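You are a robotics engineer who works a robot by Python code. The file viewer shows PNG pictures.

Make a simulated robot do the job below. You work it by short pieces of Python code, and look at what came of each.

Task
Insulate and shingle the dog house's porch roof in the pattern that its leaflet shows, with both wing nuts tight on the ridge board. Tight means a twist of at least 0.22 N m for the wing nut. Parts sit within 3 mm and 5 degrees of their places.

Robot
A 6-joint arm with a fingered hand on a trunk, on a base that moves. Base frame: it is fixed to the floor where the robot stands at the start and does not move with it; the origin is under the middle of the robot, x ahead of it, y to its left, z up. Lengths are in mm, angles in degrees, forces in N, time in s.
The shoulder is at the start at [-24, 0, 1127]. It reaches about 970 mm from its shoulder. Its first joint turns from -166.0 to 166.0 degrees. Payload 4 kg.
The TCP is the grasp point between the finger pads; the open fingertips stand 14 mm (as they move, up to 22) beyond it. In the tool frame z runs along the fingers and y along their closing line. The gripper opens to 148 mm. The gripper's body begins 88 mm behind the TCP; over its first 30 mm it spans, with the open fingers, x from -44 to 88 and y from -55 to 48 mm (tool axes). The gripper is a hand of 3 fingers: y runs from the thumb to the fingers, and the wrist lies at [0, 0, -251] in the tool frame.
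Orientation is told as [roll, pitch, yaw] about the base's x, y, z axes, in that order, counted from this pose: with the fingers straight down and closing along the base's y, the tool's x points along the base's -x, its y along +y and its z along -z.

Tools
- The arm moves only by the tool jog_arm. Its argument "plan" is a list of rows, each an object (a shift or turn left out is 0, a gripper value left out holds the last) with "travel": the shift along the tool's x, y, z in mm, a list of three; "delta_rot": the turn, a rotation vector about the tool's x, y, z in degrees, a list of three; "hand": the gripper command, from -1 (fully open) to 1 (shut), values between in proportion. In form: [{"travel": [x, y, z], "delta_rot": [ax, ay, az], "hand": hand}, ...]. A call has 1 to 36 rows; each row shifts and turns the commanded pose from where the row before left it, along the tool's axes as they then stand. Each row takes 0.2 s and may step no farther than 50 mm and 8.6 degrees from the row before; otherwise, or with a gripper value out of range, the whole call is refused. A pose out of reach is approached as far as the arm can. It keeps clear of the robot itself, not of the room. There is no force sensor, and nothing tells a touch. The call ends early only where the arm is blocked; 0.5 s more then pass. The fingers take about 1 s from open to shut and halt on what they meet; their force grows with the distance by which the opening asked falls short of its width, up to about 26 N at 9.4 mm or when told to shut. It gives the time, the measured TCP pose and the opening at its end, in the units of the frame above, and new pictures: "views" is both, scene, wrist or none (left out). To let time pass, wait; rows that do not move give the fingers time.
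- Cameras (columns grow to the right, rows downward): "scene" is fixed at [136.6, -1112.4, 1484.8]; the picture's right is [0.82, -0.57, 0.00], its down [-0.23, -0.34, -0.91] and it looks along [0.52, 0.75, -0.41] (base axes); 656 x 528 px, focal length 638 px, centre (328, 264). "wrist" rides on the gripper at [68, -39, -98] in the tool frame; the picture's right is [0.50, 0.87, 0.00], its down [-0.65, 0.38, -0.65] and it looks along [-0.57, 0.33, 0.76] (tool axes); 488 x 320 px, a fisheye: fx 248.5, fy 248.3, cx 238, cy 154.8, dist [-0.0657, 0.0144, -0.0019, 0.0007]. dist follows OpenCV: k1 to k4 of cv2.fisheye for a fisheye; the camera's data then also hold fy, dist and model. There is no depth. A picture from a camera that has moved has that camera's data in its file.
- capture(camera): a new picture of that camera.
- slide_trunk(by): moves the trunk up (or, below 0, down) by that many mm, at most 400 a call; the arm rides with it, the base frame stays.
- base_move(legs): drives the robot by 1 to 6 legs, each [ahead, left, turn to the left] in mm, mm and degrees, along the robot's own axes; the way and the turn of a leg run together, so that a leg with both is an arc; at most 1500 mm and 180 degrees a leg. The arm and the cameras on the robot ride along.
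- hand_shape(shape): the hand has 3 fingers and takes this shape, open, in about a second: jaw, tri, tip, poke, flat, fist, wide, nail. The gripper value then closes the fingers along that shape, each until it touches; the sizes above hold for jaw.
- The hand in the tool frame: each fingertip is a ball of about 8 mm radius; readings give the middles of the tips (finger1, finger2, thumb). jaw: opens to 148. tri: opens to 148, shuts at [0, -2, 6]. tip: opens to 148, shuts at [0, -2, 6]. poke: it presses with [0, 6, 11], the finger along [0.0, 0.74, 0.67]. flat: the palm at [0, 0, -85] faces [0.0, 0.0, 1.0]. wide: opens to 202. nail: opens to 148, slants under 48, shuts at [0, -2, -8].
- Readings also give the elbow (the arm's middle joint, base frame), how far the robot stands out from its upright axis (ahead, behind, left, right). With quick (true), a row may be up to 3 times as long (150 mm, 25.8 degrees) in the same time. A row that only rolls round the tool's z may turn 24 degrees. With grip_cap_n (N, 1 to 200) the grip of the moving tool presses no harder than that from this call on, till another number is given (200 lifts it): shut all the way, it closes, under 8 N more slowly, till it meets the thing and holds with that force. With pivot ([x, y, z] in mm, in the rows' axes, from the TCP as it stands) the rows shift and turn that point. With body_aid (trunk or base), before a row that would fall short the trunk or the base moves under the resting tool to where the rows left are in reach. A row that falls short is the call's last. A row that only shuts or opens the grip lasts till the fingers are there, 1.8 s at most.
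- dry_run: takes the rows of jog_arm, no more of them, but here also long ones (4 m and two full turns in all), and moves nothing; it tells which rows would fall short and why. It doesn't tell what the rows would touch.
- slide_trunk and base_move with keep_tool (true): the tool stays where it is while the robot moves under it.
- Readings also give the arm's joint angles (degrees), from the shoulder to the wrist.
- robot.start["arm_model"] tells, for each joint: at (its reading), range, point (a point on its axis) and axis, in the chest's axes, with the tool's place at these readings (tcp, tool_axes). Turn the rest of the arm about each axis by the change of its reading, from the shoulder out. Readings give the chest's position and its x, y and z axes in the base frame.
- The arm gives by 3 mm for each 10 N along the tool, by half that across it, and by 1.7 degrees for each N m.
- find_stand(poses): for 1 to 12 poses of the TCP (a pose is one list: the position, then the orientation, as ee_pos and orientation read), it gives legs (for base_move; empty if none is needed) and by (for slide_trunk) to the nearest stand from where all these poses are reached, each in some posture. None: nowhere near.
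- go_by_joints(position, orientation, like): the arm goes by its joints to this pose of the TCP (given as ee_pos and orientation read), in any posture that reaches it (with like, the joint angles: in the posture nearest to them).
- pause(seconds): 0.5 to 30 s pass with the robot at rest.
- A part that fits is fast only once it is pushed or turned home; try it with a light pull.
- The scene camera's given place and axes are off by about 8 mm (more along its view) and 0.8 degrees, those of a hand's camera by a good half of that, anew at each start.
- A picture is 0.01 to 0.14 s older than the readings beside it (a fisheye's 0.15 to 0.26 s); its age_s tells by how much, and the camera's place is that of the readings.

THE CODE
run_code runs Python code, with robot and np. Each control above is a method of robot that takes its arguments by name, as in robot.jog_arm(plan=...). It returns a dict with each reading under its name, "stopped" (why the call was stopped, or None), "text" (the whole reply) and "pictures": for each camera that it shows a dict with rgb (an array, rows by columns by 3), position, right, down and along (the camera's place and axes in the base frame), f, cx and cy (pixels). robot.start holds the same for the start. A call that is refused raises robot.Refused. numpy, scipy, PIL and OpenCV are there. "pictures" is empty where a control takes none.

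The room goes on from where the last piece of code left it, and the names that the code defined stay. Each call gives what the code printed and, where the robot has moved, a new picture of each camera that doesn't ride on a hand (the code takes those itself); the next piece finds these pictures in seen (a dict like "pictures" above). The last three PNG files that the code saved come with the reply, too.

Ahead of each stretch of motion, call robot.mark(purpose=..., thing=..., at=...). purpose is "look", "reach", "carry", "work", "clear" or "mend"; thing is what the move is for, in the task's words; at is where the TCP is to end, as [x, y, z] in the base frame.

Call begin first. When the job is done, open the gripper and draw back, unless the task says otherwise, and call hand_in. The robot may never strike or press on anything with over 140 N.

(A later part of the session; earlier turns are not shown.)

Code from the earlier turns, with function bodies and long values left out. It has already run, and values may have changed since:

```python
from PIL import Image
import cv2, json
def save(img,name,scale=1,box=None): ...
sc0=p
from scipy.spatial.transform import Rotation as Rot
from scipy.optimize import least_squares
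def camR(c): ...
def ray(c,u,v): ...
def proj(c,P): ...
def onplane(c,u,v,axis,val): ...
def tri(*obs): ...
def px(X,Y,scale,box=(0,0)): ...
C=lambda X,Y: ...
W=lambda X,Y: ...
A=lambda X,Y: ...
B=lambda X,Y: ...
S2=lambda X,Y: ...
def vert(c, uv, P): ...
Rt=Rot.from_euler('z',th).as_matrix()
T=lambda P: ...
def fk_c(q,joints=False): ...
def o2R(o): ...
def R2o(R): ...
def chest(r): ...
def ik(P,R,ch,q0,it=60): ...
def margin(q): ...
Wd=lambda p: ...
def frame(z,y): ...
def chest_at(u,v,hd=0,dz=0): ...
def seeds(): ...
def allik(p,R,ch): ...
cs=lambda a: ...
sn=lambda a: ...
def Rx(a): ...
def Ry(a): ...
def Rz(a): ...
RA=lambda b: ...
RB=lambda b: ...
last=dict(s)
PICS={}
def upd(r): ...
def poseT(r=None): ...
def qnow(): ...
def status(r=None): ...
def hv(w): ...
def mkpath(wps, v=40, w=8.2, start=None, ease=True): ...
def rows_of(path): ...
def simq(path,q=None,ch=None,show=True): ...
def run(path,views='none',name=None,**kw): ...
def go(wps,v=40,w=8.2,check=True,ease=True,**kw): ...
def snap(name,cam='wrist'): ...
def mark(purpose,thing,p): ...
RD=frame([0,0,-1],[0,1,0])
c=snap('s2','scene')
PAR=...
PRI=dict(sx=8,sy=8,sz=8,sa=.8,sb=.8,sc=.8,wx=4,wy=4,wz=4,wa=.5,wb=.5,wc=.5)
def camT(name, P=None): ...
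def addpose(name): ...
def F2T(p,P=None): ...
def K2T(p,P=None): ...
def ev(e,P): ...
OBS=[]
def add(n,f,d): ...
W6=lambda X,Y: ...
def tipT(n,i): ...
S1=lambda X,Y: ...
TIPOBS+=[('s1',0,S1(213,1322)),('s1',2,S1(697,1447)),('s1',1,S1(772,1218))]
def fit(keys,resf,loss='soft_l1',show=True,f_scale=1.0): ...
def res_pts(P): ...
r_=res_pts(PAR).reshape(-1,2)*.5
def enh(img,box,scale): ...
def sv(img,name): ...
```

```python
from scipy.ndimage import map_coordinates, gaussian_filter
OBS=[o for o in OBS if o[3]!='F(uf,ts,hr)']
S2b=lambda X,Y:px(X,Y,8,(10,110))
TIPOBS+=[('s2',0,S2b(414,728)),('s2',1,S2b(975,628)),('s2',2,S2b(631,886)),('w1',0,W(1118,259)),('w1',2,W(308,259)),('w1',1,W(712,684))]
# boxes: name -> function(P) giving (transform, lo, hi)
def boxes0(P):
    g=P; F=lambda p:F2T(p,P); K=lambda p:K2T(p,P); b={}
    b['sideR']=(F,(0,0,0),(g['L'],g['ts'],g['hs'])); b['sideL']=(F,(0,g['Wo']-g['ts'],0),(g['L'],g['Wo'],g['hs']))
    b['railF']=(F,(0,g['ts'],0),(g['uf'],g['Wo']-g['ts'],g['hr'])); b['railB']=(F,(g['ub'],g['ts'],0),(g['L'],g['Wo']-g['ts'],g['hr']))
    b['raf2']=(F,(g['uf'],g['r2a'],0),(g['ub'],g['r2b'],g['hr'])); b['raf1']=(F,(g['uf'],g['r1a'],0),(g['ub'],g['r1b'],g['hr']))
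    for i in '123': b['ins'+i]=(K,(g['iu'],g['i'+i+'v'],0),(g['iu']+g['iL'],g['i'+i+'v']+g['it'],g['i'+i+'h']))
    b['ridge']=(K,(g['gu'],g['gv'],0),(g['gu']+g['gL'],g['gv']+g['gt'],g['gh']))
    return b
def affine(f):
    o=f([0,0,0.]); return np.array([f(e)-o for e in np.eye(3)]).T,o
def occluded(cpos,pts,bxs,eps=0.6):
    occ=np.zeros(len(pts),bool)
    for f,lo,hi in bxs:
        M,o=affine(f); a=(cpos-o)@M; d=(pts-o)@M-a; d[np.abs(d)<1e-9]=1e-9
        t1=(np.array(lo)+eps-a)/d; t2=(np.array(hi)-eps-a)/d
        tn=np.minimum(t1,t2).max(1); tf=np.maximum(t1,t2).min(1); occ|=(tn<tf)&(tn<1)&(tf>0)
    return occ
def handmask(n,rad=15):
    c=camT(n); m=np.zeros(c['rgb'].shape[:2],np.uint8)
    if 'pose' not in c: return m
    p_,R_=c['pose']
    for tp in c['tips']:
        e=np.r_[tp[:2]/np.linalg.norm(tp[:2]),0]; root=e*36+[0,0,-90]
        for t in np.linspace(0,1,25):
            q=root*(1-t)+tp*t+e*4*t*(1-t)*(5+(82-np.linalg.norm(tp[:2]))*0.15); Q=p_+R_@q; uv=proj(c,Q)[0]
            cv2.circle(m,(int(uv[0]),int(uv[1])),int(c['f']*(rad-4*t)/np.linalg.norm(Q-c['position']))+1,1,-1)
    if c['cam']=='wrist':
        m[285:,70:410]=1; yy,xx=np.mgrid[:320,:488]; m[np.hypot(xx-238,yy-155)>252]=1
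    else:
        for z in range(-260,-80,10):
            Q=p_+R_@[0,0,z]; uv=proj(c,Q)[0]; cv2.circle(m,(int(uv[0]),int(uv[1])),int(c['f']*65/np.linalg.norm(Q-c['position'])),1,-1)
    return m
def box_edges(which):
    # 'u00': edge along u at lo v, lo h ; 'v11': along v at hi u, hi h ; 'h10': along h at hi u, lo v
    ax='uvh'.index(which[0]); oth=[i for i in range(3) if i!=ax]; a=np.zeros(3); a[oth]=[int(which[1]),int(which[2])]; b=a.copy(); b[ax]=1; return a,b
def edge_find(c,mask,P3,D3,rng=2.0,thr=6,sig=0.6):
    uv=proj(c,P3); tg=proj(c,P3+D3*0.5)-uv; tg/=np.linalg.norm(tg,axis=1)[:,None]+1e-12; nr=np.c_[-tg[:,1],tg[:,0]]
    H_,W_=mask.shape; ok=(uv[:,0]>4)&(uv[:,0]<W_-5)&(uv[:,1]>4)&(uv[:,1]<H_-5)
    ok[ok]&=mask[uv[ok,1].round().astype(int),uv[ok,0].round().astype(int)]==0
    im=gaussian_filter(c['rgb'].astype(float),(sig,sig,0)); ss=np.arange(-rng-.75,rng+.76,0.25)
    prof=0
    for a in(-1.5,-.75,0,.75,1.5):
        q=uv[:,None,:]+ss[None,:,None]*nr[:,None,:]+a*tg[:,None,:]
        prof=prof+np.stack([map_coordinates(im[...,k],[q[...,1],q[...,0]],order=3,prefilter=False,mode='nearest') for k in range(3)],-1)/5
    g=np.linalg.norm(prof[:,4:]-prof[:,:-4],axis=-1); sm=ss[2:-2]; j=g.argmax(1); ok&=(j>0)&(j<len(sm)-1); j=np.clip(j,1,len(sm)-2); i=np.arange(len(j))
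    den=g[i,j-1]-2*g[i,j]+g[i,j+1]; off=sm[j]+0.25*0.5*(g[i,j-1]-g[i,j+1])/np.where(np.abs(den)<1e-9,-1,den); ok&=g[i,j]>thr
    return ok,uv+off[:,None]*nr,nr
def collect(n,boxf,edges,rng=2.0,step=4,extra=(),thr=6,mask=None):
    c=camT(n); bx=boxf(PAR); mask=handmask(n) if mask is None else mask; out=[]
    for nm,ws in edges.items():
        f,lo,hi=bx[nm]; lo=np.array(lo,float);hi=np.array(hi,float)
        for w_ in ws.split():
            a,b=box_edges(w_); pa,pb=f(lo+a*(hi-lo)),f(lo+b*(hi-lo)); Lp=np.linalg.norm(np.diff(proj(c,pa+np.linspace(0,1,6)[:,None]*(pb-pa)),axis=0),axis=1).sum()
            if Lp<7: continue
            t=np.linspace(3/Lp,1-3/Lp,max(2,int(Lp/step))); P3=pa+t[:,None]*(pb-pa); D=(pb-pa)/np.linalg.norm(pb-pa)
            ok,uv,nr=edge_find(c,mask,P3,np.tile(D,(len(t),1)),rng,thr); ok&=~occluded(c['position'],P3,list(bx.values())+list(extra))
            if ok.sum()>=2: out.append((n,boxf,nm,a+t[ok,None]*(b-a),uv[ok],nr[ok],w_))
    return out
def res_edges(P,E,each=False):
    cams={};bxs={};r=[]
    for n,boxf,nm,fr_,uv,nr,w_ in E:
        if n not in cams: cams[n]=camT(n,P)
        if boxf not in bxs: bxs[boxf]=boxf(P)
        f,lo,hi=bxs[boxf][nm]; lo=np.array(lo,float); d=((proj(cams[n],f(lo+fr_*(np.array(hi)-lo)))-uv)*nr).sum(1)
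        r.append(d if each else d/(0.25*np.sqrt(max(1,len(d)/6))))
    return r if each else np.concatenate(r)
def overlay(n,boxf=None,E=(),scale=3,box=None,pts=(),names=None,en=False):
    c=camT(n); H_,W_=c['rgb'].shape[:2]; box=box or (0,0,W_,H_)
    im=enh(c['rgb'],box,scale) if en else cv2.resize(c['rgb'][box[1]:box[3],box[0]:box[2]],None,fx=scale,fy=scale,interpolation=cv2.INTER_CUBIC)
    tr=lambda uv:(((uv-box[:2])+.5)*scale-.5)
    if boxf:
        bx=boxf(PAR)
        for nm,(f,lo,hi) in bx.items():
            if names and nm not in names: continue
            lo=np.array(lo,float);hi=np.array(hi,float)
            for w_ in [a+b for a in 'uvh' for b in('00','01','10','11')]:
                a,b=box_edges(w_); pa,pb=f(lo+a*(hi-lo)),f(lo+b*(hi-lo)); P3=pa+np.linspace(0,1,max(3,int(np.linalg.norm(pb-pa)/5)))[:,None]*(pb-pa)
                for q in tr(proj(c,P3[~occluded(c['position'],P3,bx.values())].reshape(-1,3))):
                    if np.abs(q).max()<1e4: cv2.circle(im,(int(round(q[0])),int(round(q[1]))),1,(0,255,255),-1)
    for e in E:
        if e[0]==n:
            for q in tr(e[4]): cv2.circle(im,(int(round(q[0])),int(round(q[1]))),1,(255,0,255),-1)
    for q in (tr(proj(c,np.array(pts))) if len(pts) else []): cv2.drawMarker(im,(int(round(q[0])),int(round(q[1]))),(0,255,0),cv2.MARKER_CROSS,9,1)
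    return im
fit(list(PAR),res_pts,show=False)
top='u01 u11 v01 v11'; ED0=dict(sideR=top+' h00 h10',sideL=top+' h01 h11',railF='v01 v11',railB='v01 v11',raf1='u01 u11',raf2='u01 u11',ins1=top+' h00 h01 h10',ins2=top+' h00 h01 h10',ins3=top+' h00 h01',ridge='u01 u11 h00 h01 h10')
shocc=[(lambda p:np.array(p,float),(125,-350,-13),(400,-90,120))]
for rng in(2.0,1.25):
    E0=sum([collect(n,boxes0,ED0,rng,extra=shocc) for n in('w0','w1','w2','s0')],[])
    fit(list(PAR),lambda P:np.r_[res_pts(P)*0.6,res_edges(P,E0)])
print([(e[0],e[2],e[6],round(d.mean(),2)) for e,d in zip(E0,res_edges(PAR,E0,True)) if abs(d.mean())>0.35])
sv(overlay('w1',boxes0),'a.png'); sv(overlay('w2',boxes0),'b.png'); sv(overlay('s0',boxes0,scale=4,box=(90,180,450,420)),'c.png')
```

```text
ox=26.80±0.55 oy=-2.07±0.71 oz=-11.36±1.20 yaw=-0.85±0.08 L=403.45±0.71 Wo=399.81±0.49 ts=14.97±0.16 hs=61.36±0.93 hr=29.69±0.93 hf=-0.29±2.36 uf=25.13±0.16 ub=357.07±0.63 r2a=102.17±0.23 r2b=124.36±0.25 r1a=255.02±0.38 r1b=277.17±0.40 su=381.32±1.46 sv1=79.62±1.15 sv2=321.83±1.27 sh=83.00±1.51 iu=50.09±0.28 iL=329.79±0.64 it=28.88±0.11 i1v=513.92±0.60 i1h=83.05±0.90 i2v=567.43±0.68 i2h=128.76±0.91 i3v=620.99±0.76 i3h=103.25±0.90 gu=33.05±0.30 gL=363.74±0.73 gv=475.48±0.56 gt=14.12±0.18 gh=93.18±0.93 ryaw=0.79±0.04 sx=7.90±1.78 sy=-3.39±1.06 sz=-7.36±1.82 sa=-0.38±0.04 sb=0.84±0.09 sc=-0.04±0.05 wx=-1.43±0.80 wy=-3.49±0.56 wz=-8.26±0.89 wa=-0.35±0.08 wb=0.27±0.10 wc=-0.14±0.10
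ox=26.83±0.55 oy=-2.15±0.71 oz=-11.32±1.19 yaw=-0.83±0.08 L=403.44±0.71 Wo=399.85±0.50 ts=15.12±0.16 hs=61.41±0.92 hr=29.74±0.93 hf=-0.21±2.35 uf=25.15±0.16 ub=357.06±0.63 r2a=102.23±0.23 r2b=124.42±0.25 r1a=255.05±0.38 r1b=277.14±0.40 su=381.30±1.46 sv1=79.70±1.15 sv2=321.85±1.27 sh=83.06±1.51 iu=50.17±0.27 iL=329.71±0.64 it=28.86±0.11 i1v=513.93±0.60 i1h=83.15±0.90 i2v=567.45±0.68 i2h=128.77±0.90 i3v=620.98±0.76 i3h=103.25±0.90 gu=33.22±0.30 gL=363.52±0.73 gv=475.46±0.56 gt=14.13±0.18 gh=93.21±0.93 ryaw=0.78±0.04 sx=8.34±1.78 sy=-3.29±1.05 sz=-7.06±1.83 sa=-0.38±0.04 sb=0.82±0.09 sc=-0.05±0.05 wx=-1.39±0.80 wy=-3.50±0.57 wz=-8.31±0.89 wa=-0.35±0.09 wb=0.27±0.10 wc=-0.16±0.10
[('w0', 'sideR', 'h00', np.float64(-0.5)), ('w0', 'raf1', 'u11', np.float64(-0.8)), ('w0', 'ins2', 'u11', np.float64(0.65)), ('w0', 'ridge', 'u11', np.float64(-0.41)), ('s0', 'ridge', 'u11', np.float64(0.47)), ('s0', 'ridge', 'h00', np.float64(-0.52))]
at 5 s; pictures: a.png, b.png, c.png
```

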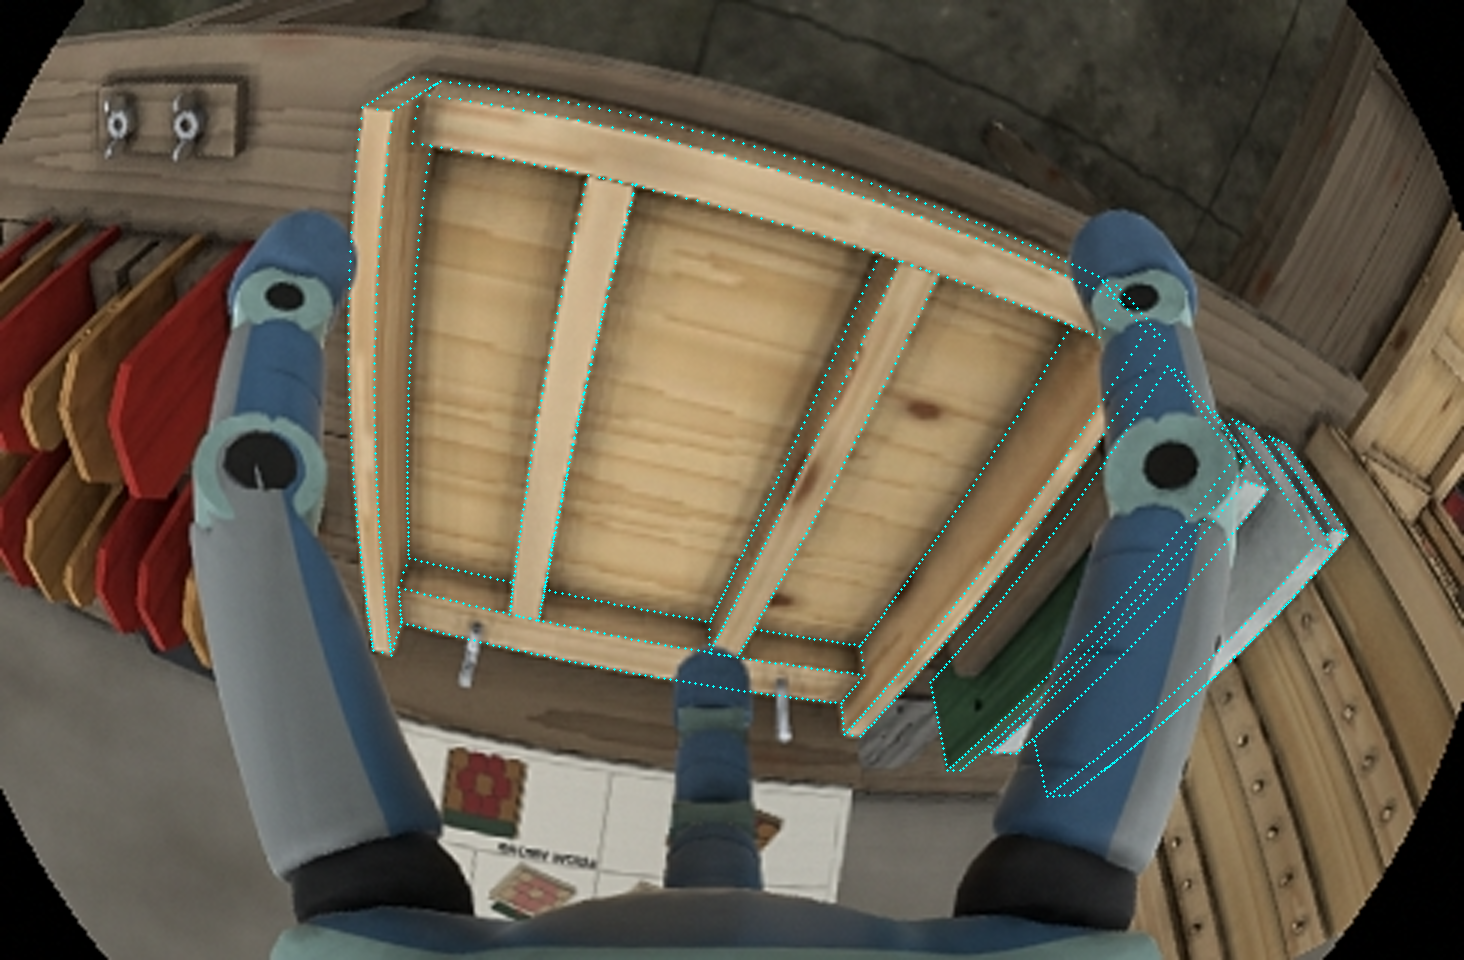

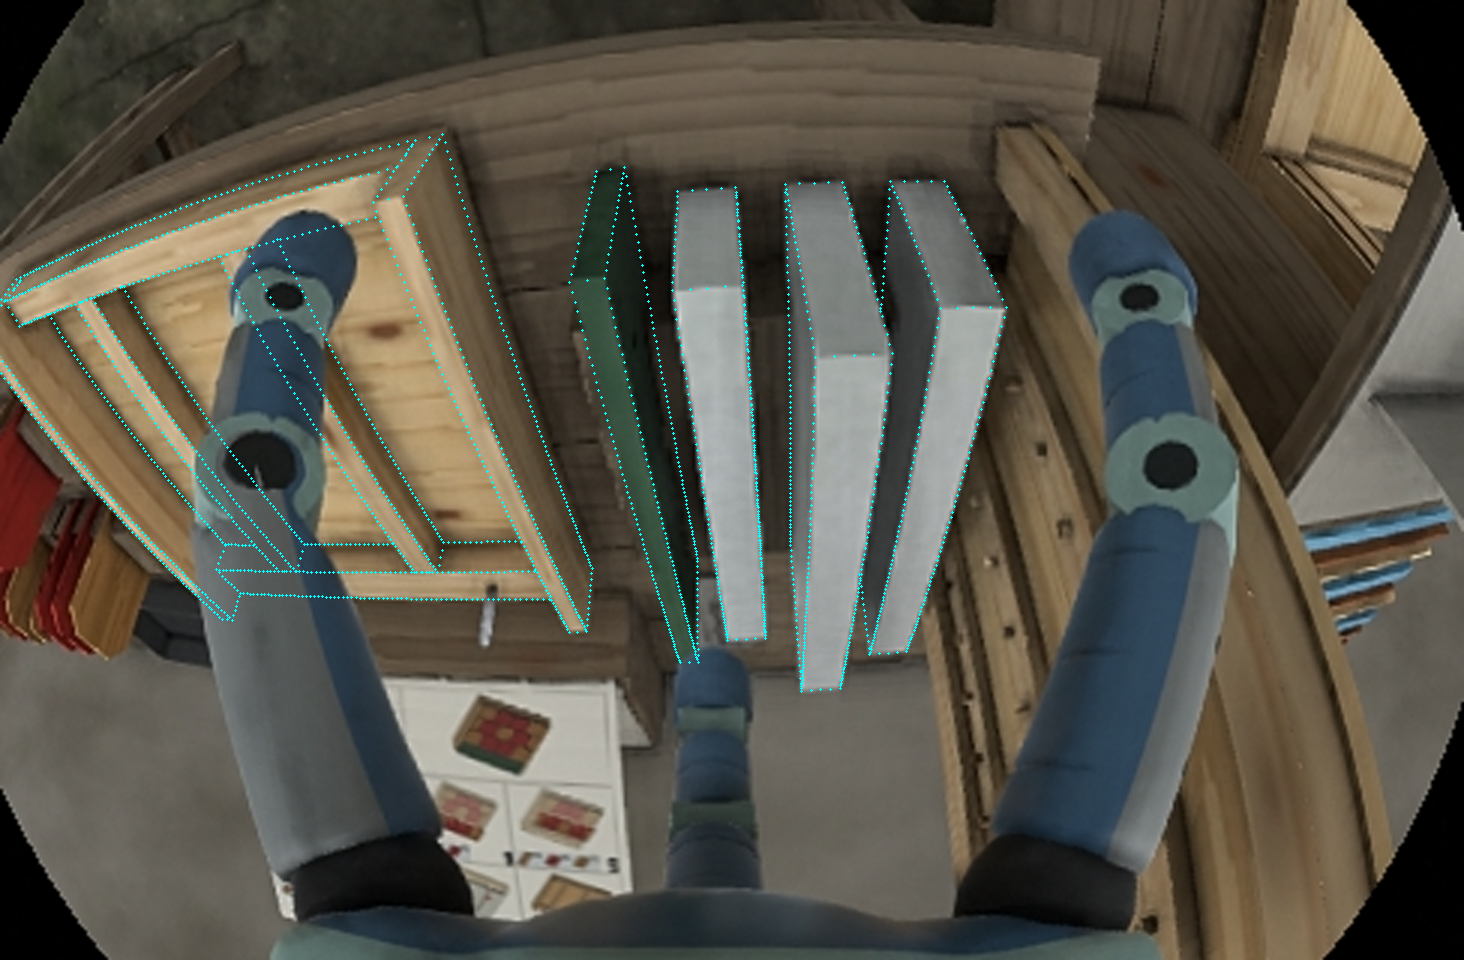

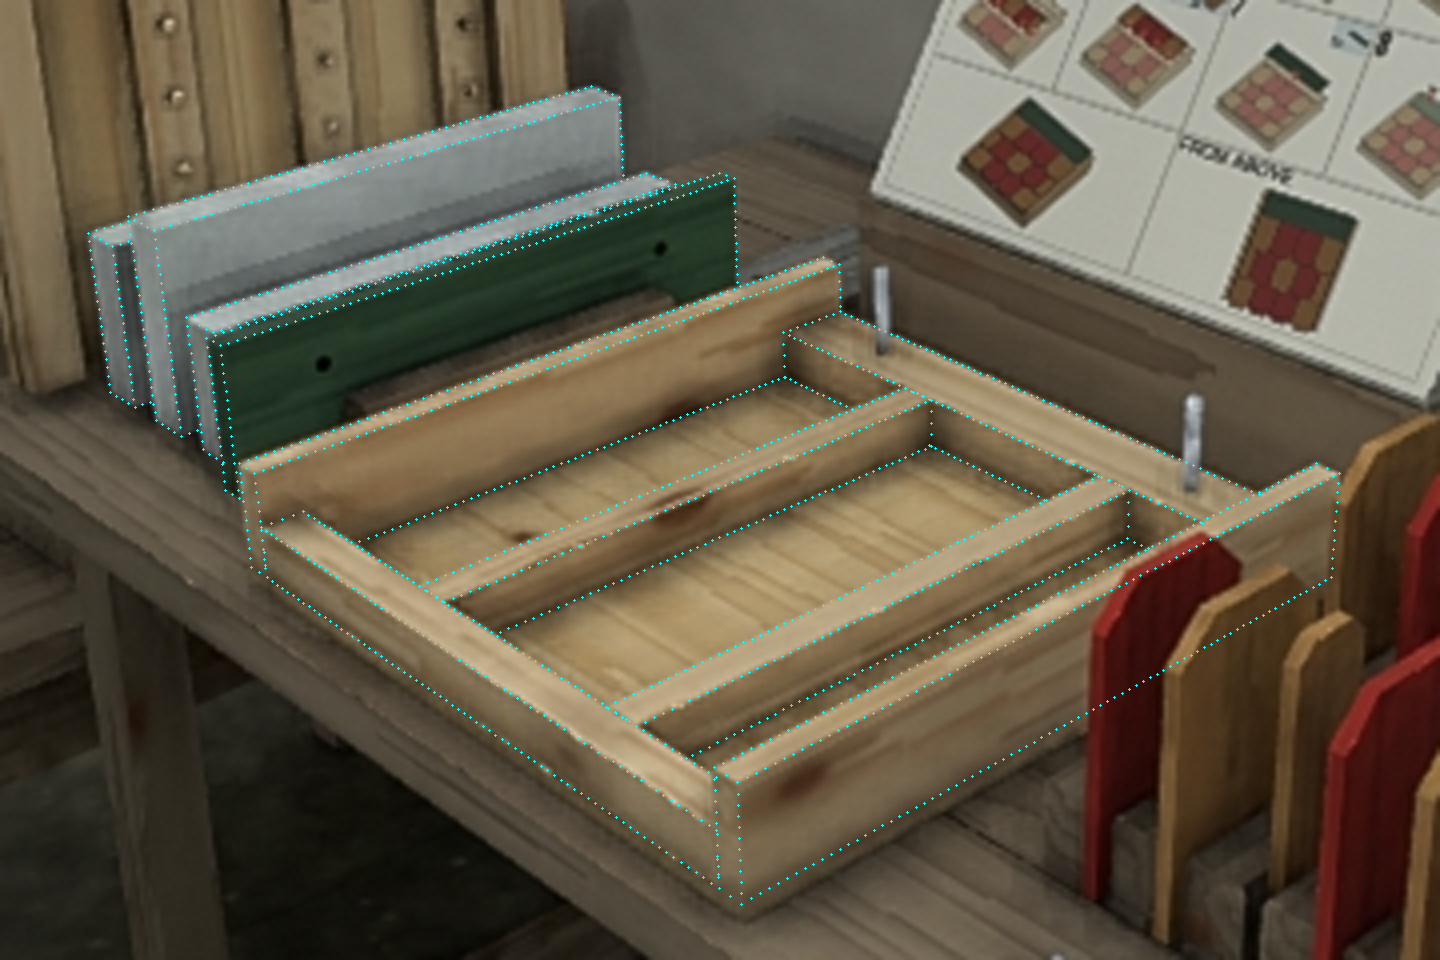

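```python
def T2F(p): return (np.array(p,float)-[PAR['ox'],PAR['oy'],PAR['oz']])@Rz(PAR['yaw'])
def hit(n,uv,axis,val,M=None):
    o,d=ray(camT(n),*uv); o=T2F(o); d=d@Rz(PAR['yaw']); return o+d*(val-o[axis])/d[axis]
def triF(*obs):
    P,e=tri(*[(camT(n),*uv) for n,uv in obs]); return T2F(P),e
print('table corner',triF(('w2',W(1099,58)),('s0',S2(146,565))))
print('edge',hit('w2',W(800,36),2,-6),hit('w1',W(300,38),2,-6))
print('deck eave bottom front',triF(('w2',W(997,128)),('s0',A(243,1132))))
for xy in[(997,128),(1030,126),(1046,124),(1006,205)]: print(hit('w2',W(*xy),2,0))
print('pegs',triF(('w2',W(1013,384)),('s0',A(457,793))),triF(('w2',W(1041,449)),('s0',A(443,685))),triF(('w2',W(1066,527)),('s0',A(430,577))))
print('rack',hit('w2',W(765,315),2,30),hit('w2',W(778,552),2,30),hit('s0',A(700,1140),1,455),hit('s0',A(1190,995),1,455))
for i in '123': print(K2T([PAR['iu'],PAR['i'+i+'v']+PAR['it']/2,PAR['i'+i+'h']/2]))
pre=np.array([35,520,45.]); Rp=RA(10)
qt=[q for q in allik(pre,Rp,chest(last)) if q[4]<0][0]; print(qt)
cp,cR=chest(last)
for t in np.linspace(0,1,11):
    q=qnow()*(1-t)+qt*t; p_,R_,ps,_=fk_c(q,True); print(T(cp+cR@p_),T(cp+cR@ps[4]),T(cp+cR@(p_+R_@[80,-45,-100])))
```

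```text
table corner (array([-24.9, 733.9, -18. ]), [0.1, 0.1])
edge [-28.6 574.4  -6. ] [-15.2 -74.1  -6. ]
deck eave bottom front (array([ 17.1, 672.7,  -0.3]), [0.9, 0.9])
[ 16.  672.6   0. ]
[ 13.3 690.7   0. ]
[ 11.2 699.6   0. ]
[ 62.9 684.7   0. ]
pegs (array([110.3, 662. , 110.2]), [15.8, 15.8]) (array([111.8, 665.3, 151.4]), [18.2, 18.2]) (array([115.5, 668.7, 191.8]), [19.8, 19.8])
rack [112.  551.7  30. ] [342.  557.8  30. ] [ 97.2 455.   46.1] [328.6 455.   35.4]
[ 85.5 523.1  30.3]
[ 85.5 576.6  53.1]
[ 85.6 630.2  40.3]
[-22.7  55.2 130.9  12.8 -93.3  90.1]
[  3.6 531.1 231.2] [-41.1 532.2 477.8] [-104.1  541.1  313.2]
[ 33.  550.7 187.8] [-38.6 535.8 427.6] [-78.8 576.1 260.5]
[ 56.6 566.2 149.5] [-41.5 538.3 378.5] [-54.  607.3 216.6]
[ 74.7 576.5 116.5] [-49.4 539.5 331.1] [-30.6 631.8 181.9]
[ 87.  581.   88.8] [-62.  539.7 286.1] [-10.1 647.5 156.4]
[ 93.6 579.9  66.8] [-79.  538.7 243.9] [  5.5 653.2 139.5]
[ 94.1 573.5  50.4] [-99.9 536.7 204.9] [ 14.  648.8 130. ]
[ 88.4 562.8  40. ] [-124.2  533.8  169.6] [ 13.5 635.5 126.7]
[ 76.5 549.2  35.5] [-151.3  529.9  138.3] [  2.8 615.3 128.3]
[ 58.6 534.3  37.3] [-180.7  525.3  111.2] [-18.5 591.  133.5]
[ 35. 520.  45.] [-211.9  520.    88.5] [-49.6 565.  141.2]
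at 5 s; pictures: none, as the robot has not moved
```

```python
def hand_spheres(r=34):
    S=[]
    for a in(30,150,270):
        e=np.array([cs(a),sn(a),0]); root=e*36+[0,0,-90]; tip=e*r+[0,0,6]; d=tip-root; Ld=np.linalg.norm(d)
        bul=np.sqrt(max(0,53.5**2-(Ld/2)**2)); nrm=e*d[2]/Ld-np.array([0,0,1])*(d@e)/Ld; mid=(root+tip)/2+nrm*bul
        for t in np.linspace(0,1,6): S.append([*(root*(1-t)+mid*t),11]); S.append([*(mid*(1-t)+tip*t),10-2*t])
        S.append([*(e*34+[0,0,-105]),22])
    S+=[[0,0,-125,42],[0,0,-160,38],[0,0,-200,42],[0,0,-251,58],[72,-41,-104,22]]
    return np.array(S)
Ff=lambda p:F2T(p)
def world():
    b=boxes0(PAR); b['table']=(Ff,(-28,-385,-55),(680,735,-7)); b['deck']=(Ff,(12,672,0),(425,702,368)); b['leaf']=(Ff,(440,30,0),(660,450,380))
    b['shF']=(Ff,(110,-305,0),(215,-85,128)); b['shB']=(Ff,(272,-345,0),(375,-85,128)); b['rack']=(Ff,(105,450,0),(335,720,40))
    for k in GONE: b.pop(k,None)
    return b
GONE=set()
def clear_pts(Q,rad,skip=()):
    best=(1e9,None)
    for nm,(f,lo,hi) in world().items():
        if nm in skip: continue
        M,o=affine(f); a=(Q-o)@M; d=np.linalg.norm(np.maximum(np.maximum(np.array(lo)-a,a-np.array(hi)),0),axis=1)-rad
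        if d.min()<best[0]: best=(round(float(d.min()),1),nm,int(d.argmin()))
    return best
def clearance(p_,R_,r=34,skip=()):
    S=hand_spheres(r); return clear_pts(p_+S[:,:3]@R_.T,S[:,3],skip)
def fkT(q,ch=None):
    cp,cR=ch or chest(last); p_,R_=fk_c(q); return T(cp+cR@p_),Rt.T@cR@R_
def jclear(qa,qb,r=34,n=15): return min(clearance(*fkT(qa*(1-t)+qb*t),r) for t in np.linspace(0,1,n))
for pre in([30,520,45],[10,520,45],[0,520,70],[-10,520,90]):
  qt=[q for q in allik(np.array(pre),RA(10),chest(last)) if q[4]<0][0]
  for qa in([-22,13,125,0,20,0],[-22,10,135,0,15,10],[-22,20,135,0,15,10]):
    qa=np.array(qa,float); print(pre,qt.round(),qa,fkT(qa)[0],jclear(qa,qt))
```

```text
[30, 520, 45] [-23.  55. 132.  13. -94.  90.] [-22.  13. 125.   0.  20.   0.] [-63.4 545.1 127.9] (6.5, 'ins1', 11)
[30, 520, 45] [-23.  55. 132.  13. -94.  90.] [-22.  10. 135.   0.  15.  10.] [-122.3  533.8  107.9] (17.1, 'table', 18)
[30, 520, 45] [-23.  55. 132.  13. -94.  90.] [-22.  20. 135.   0.  15.  10.] [-160.2  529.1   41.6] (-3.0, 'table', 24)
[10, 520, 45] [-24.  56. 135.  14. -98.  91.] [-22.  13. 125.   0.  20.   0.] [-63.4 545.1 127.9] (18.2, 'table', 20)
[10, 520, 45] [-24.  56. 135.  14. -98.  91.] [-22.  10. 135.   0.  15.  10.] [-122.3  533.8  107.9] (20.3, 'table', 22)
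[10, 520, 45] [-24.  56. 135.  14. -98.  91.] [-22.  20. 135.   0.  15.  10.] [-160.2  529.1   41.6] (-1.0, 'table', 24)
[0, 520, 70] [-24.  52. 139.  15. -97.  91.] [-22.  13. 125.   0.  20.   0.] [-63.4 545.1 127.9] (29.0, 'ins2', 11)
[0, 520, 70] [-24.  52. 139.  15. -97.  91.] [-22.  10. 135.   0.  15.  10.] [-122.3  533.8  107.9] (38.9, 'table', 24)
[0, 520, 70] [-24.  52. 139.  15. -97.  91.] [-22.  20. 135.   0.  15.  10.] [-160.2  529.1   41.6] (18.1, 'table', 24)
[-10, 520, 90] [-25.  48. 142.  15. -97.  91.] [-22.  13. 125.   0.  20.   0.] [-63.4 545.1 127.9] (37.7, 'ins2', 11)
[-10, 520, 90] [-25.  48. 142.  15. -97.  91.] [-22.  10. 135.   0.  15.  10.] [-122.3  533.8  107.9] (52.4, 'table', 24)
[-10, 520, 90] [-25.  48. 142.  15. -97.  91.] [-22.  20. 135.   0.  15.  10.] [-160.2  529.1   41.6] (33.6, 'table', 24)
at 5 s; pictures: none, as the robot has not moved
```

```python
def gbj(p_,R_,like):
    l=[float(like[0]),float(like[1]),0.]+[float(x) for x in like[2:]]
    r=upd(robot.go_by_joints(position=[float(x) for x in Wd(p_)],orientation=[float(x) for x in R2o(Rt@R_)],like=l)); status(r); return r
pa,Ra=fkT(np.array([-22,13,125,0,20,0.]))
pre=np.array([15,519,52.]); qt=[q for q in allik(pre,RA(10),chest(last)) if q[4]<0][0]
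mark('reach','insulation board',pre)
go([(pa,Ra,hv(52))],v=45)
print(jclear(qnow(),qt))
gbj(pre,RA(10),qt)
c=snap('w3'); save(c['rgb'],'a.png',3)
c=snap('s3','scene'); save(c['rgb'],'b.png',7,(0,180,190,330)); print(last['fingertips'])
```

```text
rows 7 err 0.2 margin 22 max dq [0. 0. 4. 1. 5. 7.] end [-22.  13. 125.  -0.  20.   0.]
t 7.2 T [-65.7 545.3 127.1] z [0.243, 0.103, -0.965] y [0.949, 0.181, 0.258] w 61.5 q [-22.  13. 125.   1.  20.  -1.] stop None
(17.7, 'ins1', 11)
t 10.0 T [ 14.7 519.4  52.7] z [0.985, 0.0, -0.175] y [-0.0, -1.0, -0.002] w 52.3 q [-23.  54. 135.  13. -96.  91.] stop None
[[29.1, 17.1, 5.9], [-28.4, 17.0, 6.4], [0.3, -33.8, 6.1]]
at 10 s; pictures: scene, a.png, b.png
```

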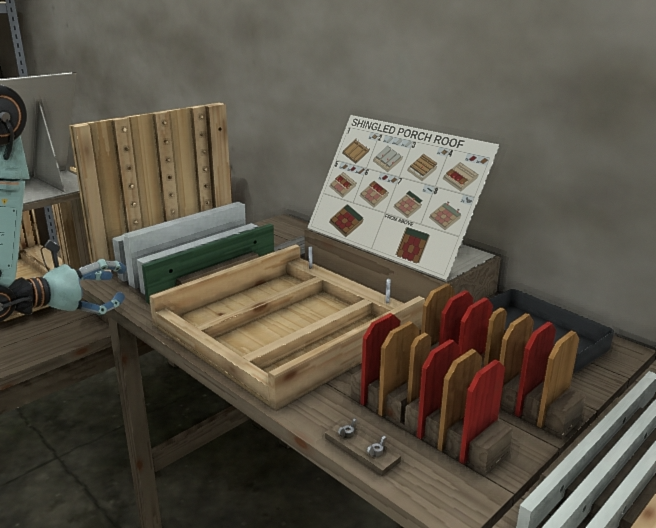

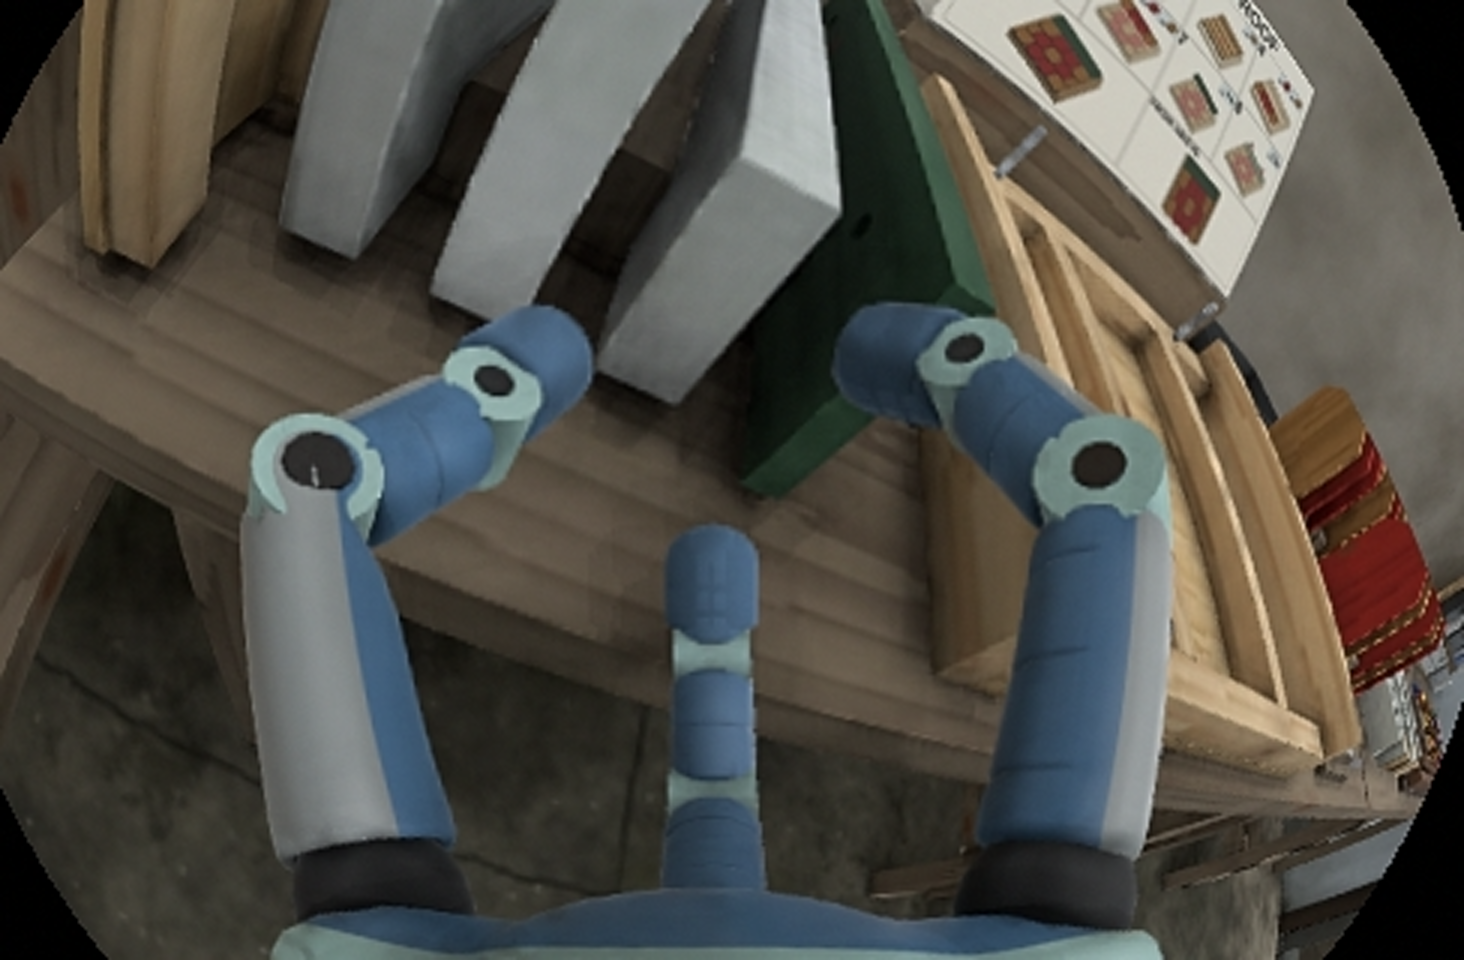

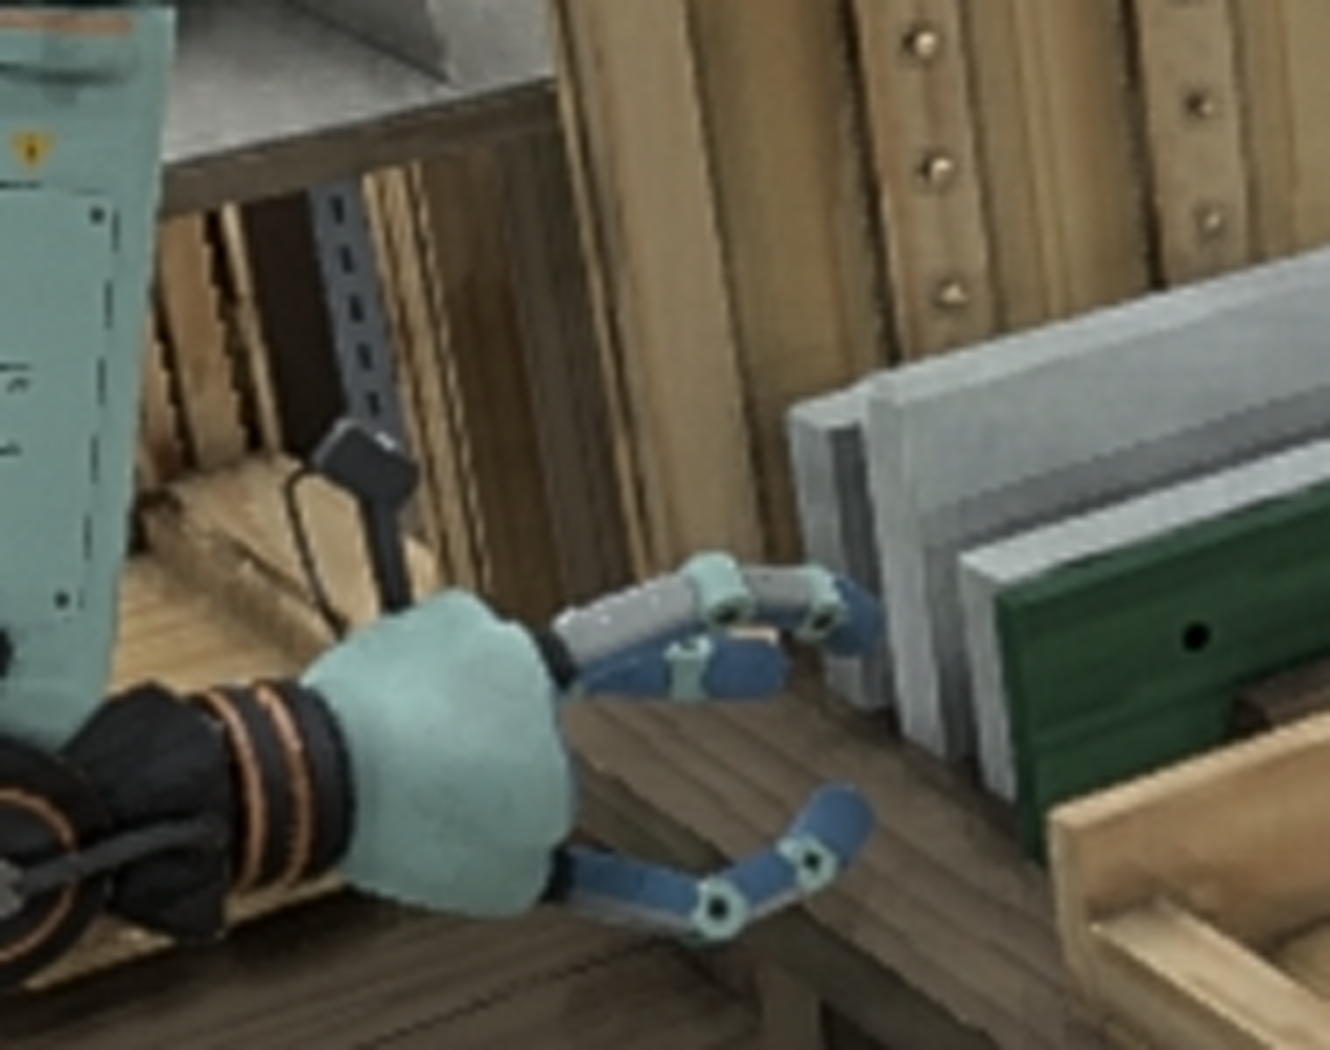

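```python
addpose('w3')
S3=lambda X,Y:px(X,Y,7,(0,180))
TIPOBS+=[('w3',2,W(547,352)),('w3',0,W(880,355)),('w3',1,W(712,566)),('s3',1,S3(843,818)),('s3',2,S3(760,668))]
add('w3',W,{'K(iu,i1v,i1h)':(840,208),'K(iu,i1v+it,i1h)':(743,158),'K(iu,i1v,0)':(674,404),'K(iu,i1v+it,0)':(597,372),'K(iu,i2v+it,0)':(431,293),'K(iu,i3v,0)':(355,259),'K(iu,i3v+it,0)':(280,229),'K(gu,gv,0)':(772,495),'K(gu,gv+gt,0)':(742,483),'K(gu,gv+gt,gh)':(954,284),'F(su,sv2,hr)':(1001,171),'F(su,sv2,sh)':(1043,131)})
fit(list(PAR),lambda P:np.r_[res_pts(P)*0.6,res_edges(P,E0)],show=False)
ED3=dict(ED0); 
for i in '123': ED3['ins'+i]+=' v00'
E0=sum([collect(n,boxes0,ED3 if n=='w3' else ED0,1.5,extra=shocc) for n in('w0','w1','w2','w3','s0')],[])
fit(list(PAR),lambda P:np.r_[res_pts(P)*0.6,res_edges(P,E0)])
print([(e[0],e[2],e[6],round(float(d.mean()),2)) for e,d in zip(E0,res_edges(PAR,E0,True)) if abs(d.mean())>0.35])
print((res_pts(PAR).reshape(-1,2)*.5)[-len(TIPOBS):].T)
print({k:round(v,2) for k,v in PAR.items() if '_' in k})
def toolray(n,uv):
    c=camT(n); o,d=ray(c,*uv); p_,R_=c['pose']; return (o-p_)@R_,d@R_
for n,th_,f1 in(('w3',[(318,460),(494,380)],[(1099,464),(964,347)]),('w1',[(260,460),(285,296)],[(1171,465),(1139,296)])):
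    for xy in th_: o,d=toolray(n,W(*xy)); print(n,'thumb',o+d*(9-o[0])/d[0])
    for xy in f1:
        o,d=toolray(n,W(*xy)); o=o@Rz(30); d=d@Rz(30); print(n,'f1',o+d*(-9-o[1])/d[1])
sv(overlay('w3',boxes0),'a.png')
```

```text
ox=26.01±0.65 oy=-2.37±0.56 oz=-8.36±0.76 yaw=-0.64±0.08 L=401.92±0.84 Wo=397.94±0.68 ts=15.02±0.15 hs=60.15±0.31 hr=28.38±0.31 hf=-1.52±2.18 uf=25.08±0.16 ub=355.61±0.75 r2a=101.86±0.26 r2b=123.86±0.28 r1a=254.19±0.48 r1b=276.03±0.50 su=379.32±1.45 sv1=79.26±1.15 sv2=319.77±1.18 sh=81.75±1.12 iu=49.64±0.27 iL=328.14±0.73 it=28.71±0.09 i1v=511.42±0.85 i1h=81.68±0.25 i2v=564.56±0.94 i2h=127.09±0.33 i3v=617.75±1.05 i3h=101.69±0.32 gu=32.47±0.28 gL=362.44±0.82 gv=473.36±0.79 gt=13.84±0.11 gh=91.46±0.31 ryaw=0.77±0.04 sx=10.22±1.74 sy=-4.36±1.03 sz=-3.86±2.19 sa=-0.40±0.04 sb=0.66±0.08 sc=-0.14±0.05 wx=-1.93±0.61 wy=-4.11±0.49 wz=-8.87±0.72 wa=-0.38±0.08 wb=0.34±0.12 wc=-0.40±0.13
[('w0', 'sideR', 'h00', -0.51), ('w0', 'sideL', 'h01', 0.42), ('w0', 'raf1', 'u11', -0.81), ('w0', 'ins2', 'u11', 0.63), ('w0', 'ridge', 'u01', 0.42), ('w0', 'ridge', 'u11', 0.72), ('w0', 'ridge', 'h01', 0.8), ('w1', 'sideR', 'u01', 0.36), ('w2', 'raf1', 'u01', 0.55), ('w3', 'sideR', 'u11', -0.47), ('w3', 'sideL', 'h11', 0.63), ('w3', 'railF', 'v01', -0.5), ('w3', 'railF', 'v11', -1.18), ('w3', 'raf2', 'u11', -1.61), ('w3', 'ins1', 'u11', -0.49), ('s0', 'sideL', 'h01', 0.42), ('s0', 'ridge', 'u11', 0.56), ('s0', 'ridge', 'h00', -0.66)]
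[[ 0.5 -1.3 -1.5  1.4 -0.9 -0.  -0.8  0.2  1.2  2.9  4.1  3.1 -1.1 -0.3]
 [ 0.3  0.3 -0.2 -0.2 -0.4 -0.6  2.4  0.6 -1.1  0.3  2.5 -5.2 -3.5 -1.8]]
{'w0_x': 0.81, 'w0_y': 0.22, 'w0_z': -0.22, 'w0_a': -0.03, 'w0_b': -0.05, 'w0_c': -0.1, 'w1_x': -0.05, 'w1_y': -0.05, 'w1_z': 0.15, 'w1_a': 0.07, 'w1_b': 0.05, 'w1_c': -0.21, 'w2_x': -1.36, 'w2_y': -2.72, 'w2_z': 0.56, 'w2_a': 0.13, 'w2_b': 0.04, 'w2_c': 0.18, 'w3_x': 1.04, 'w3_y': -0.39, 'w3_z': 0.25, 'w3_a': -0.29, 'w3_b': 0.71, 'w3_c': 0.19}
w3 thumb [  9.  -58.4 -44.9]
w3 thumb [  9.  -42.3 -18.6]
w3 f1 [ 55.7  -9.  -41.7]
w3 f1 [ 46.   -9.  -10.4]
w1 thumb [  9.  -65.1 -46.7]
w1 thumb [  9.  -76.7 -17.4]
w1 f1 [ 65.2  -9.  -46.9]
w1 f1 [ 76.5  -9.  -15.7]
at 10 s; pictures: a.png
```

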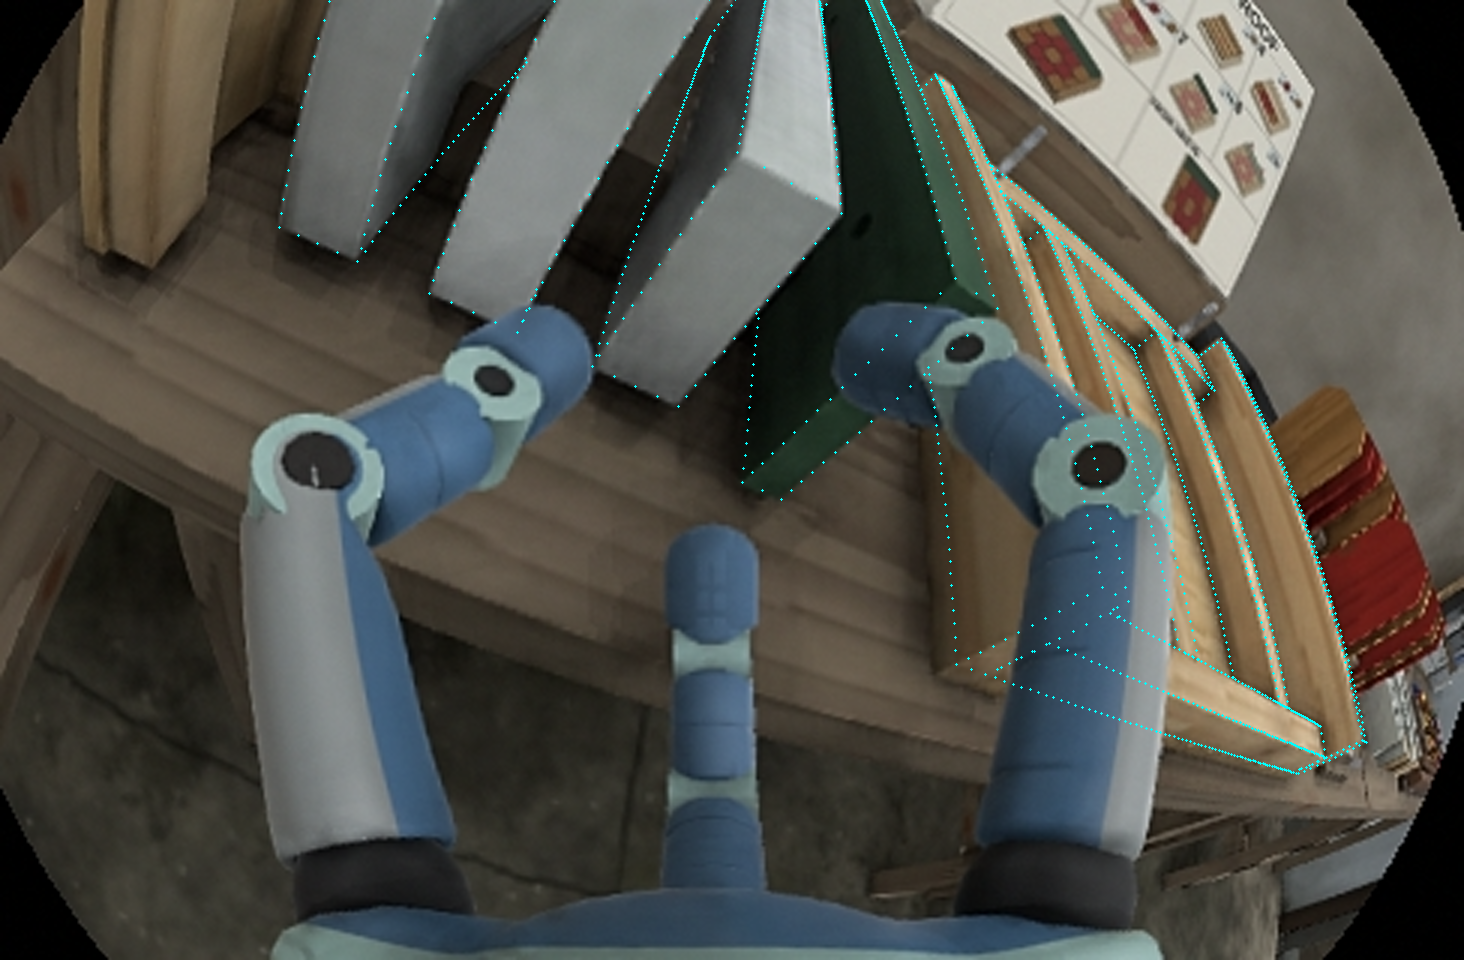

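```python
r=robot.capture(camera='wrist'); print({k:v for k,v in r.items() if k!='pictures'})
c=r['pictures']['wrist']; o_=PICS['w3']
print(c['position'],o_['position'],c['along'].round(4).tolist(),o_['along'].round(4).tolist(),c['age_s'],o_['age_s'])
g=lambda im:cv2.cvtColor(im,cv2.COLOR_RGB2GRAY).astype(np.float32)
for bx in[(200,10,300,110),(330,0,430,100),(70,10,170,110),(80,130,140,200),(340,120,400,190)]:
    print(cv2.phaseCorrelate(g(o_['rgb'])[bx[1]:bx[3],bx[0]:bx[2]].copy(),g(c['rgb'])[bx[1]:bx[3],bx[0]:bx[2]].copy(),cv2.createHanningWindow((bx[2]-bx[0],bx[3]-bx[1]),cv2.CV_32F)))
print(np.abs(g(o_['rgb'])-g(c['rgb'])).mean())
save(c['rgb'],'a.png',3)
```

```text
{'stopped': None, 'text': 'taken', 'taken': ''}
[390.  189.4 970.2] [390.  189.4 970.2] [0.6914, -0.2065, -0.6923] [0.6914, -0.2065, -0.6923] 0.208 0.208
((0.050024887484973135, -0.05814539266253149), 1.0033476070404053)
((0.00219927224903671, 0.04649118856787737), 0.9849708658695221)
((0.022440714713049204, -0.0013655554723115415), 1.0019398889541626)
((-0.019154068214504605, 0.02647813213204131), 1.0012115167246924)
((-0.01730819029489794, -0.022518942405540088), 0.9929835926603388)
3.1950116
at 10 s; pictures: a.png
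```

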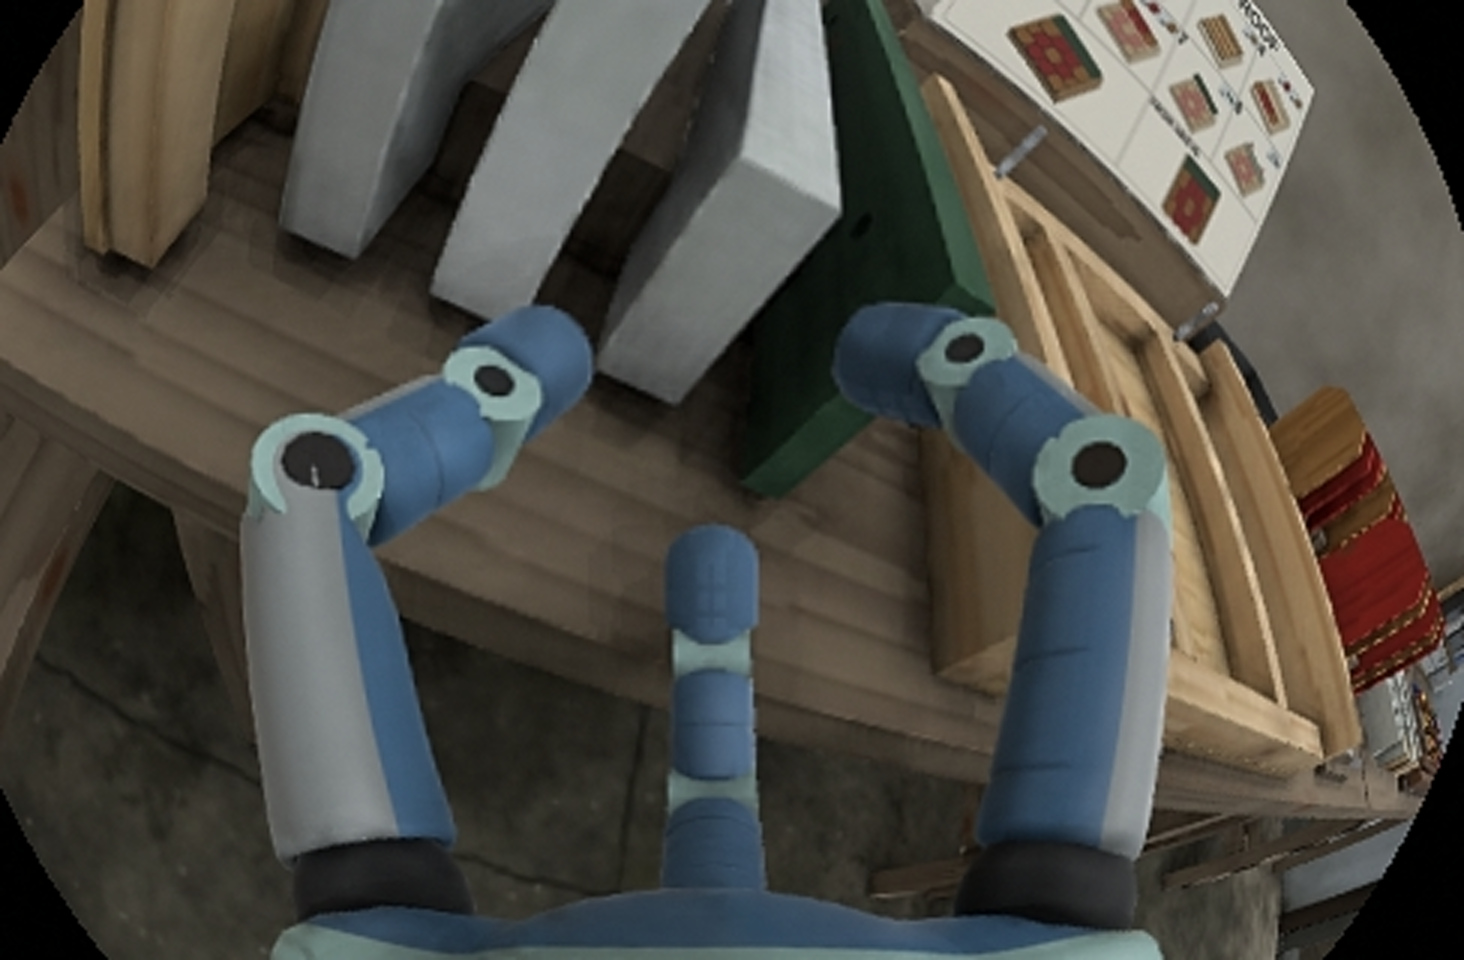

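```python
r=upd(robot.pause(seconds=0.5)); status(r); print(r['fingertips'],r['ee_pos'],r['orientation'])
r=robot.capture(camera='wrist')
c=r['pictures']['wrist']
print(c['position'],o_['position'],c['along'].round(4).tolist(),o_['along'].round(4).tolist(),c['age_s'],o_['age_s'])
for bx in[(200,10,300,110),(330,0,430,100),(70,10,170,110),(80,130,140,200),(340,120,400,190)]:
    print(cv2.phaseCorrelate(g(o_['rgb'])[bx[1]:bx[3],bx[0]:bx[2]].copy(),g(c['rgb'])[bx[1]:bx[3],bx[0]:bx[2]].copy(),cv2.createHanningWindow((bx[2]-bx[0],bx[3]-bx[1]),cv2.CV_32F)))
for n in('w0','w1','w2','w3'):
    c_=PICS[n]; p_,R_=c_['pose']; print(n,(T(c_['position'])-p_)@R_,np.round((Rt.T@c_['along'])@R_,4).tolist(),np.round((Rt.T@c_['right'])@R_,4).tolist())
```

```text
t 10.5 T [ 14.9 519.5  52.6] z [0.984, 0.004, -0.175] y [0.003, -1.0, -0.002] w 52.3 q [-23.  54. 134.  13. -96.  91.] stop None
[[29.1, 17.1, 5.9], [-28.4, 17.0, 6.4], [0.3, -33.8, 6.1]] [480.5, 166.4, 887.6] [-0.5, 79.9, -170.3]
[390.  189.5 969.9] [390.  189.4 970.2] [0.6924, -0.2072, -0.6911] [0.6914, -0.2065, -0.6923] 0.187 0.208
((-1.8480515896721812, -0.4844050965798914), 0.9981397243499756)
((-1.2046190033170134, -0.2459420551324243), 0.917445182800293)
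((-0.32798715669346734, 1.7165315530982141), 0.9626442005157471)
((0.015755613124376566, 0.016302592551369344), 0.9955355017273514)
((0.09800581391353447, -0.052936404534946746), 0.9715690197768034)
w0 [ 67.9 -39.1 -97.5] [-0.5678, 0.3269, 0.7554] [0.4993, 0.8664, 0.0004]
w1 [ 68.6 -38.1 -96.9] [-0.5653, 0.3262, 0.7576] [0.5012, 0.8654, 0.0013]
w2 [ 69.7 -39.3 -95. ] [-0.5649, 0.3261, 0.7579] [0.4996, 0.8663, -0.0004]
w3 [ 66.2 -38.6 -98.1] [-0.5678, 0.3248, 0.7564] [0.4992, 0.8665, 0.0027]
at 11 s; pictures: scene
```

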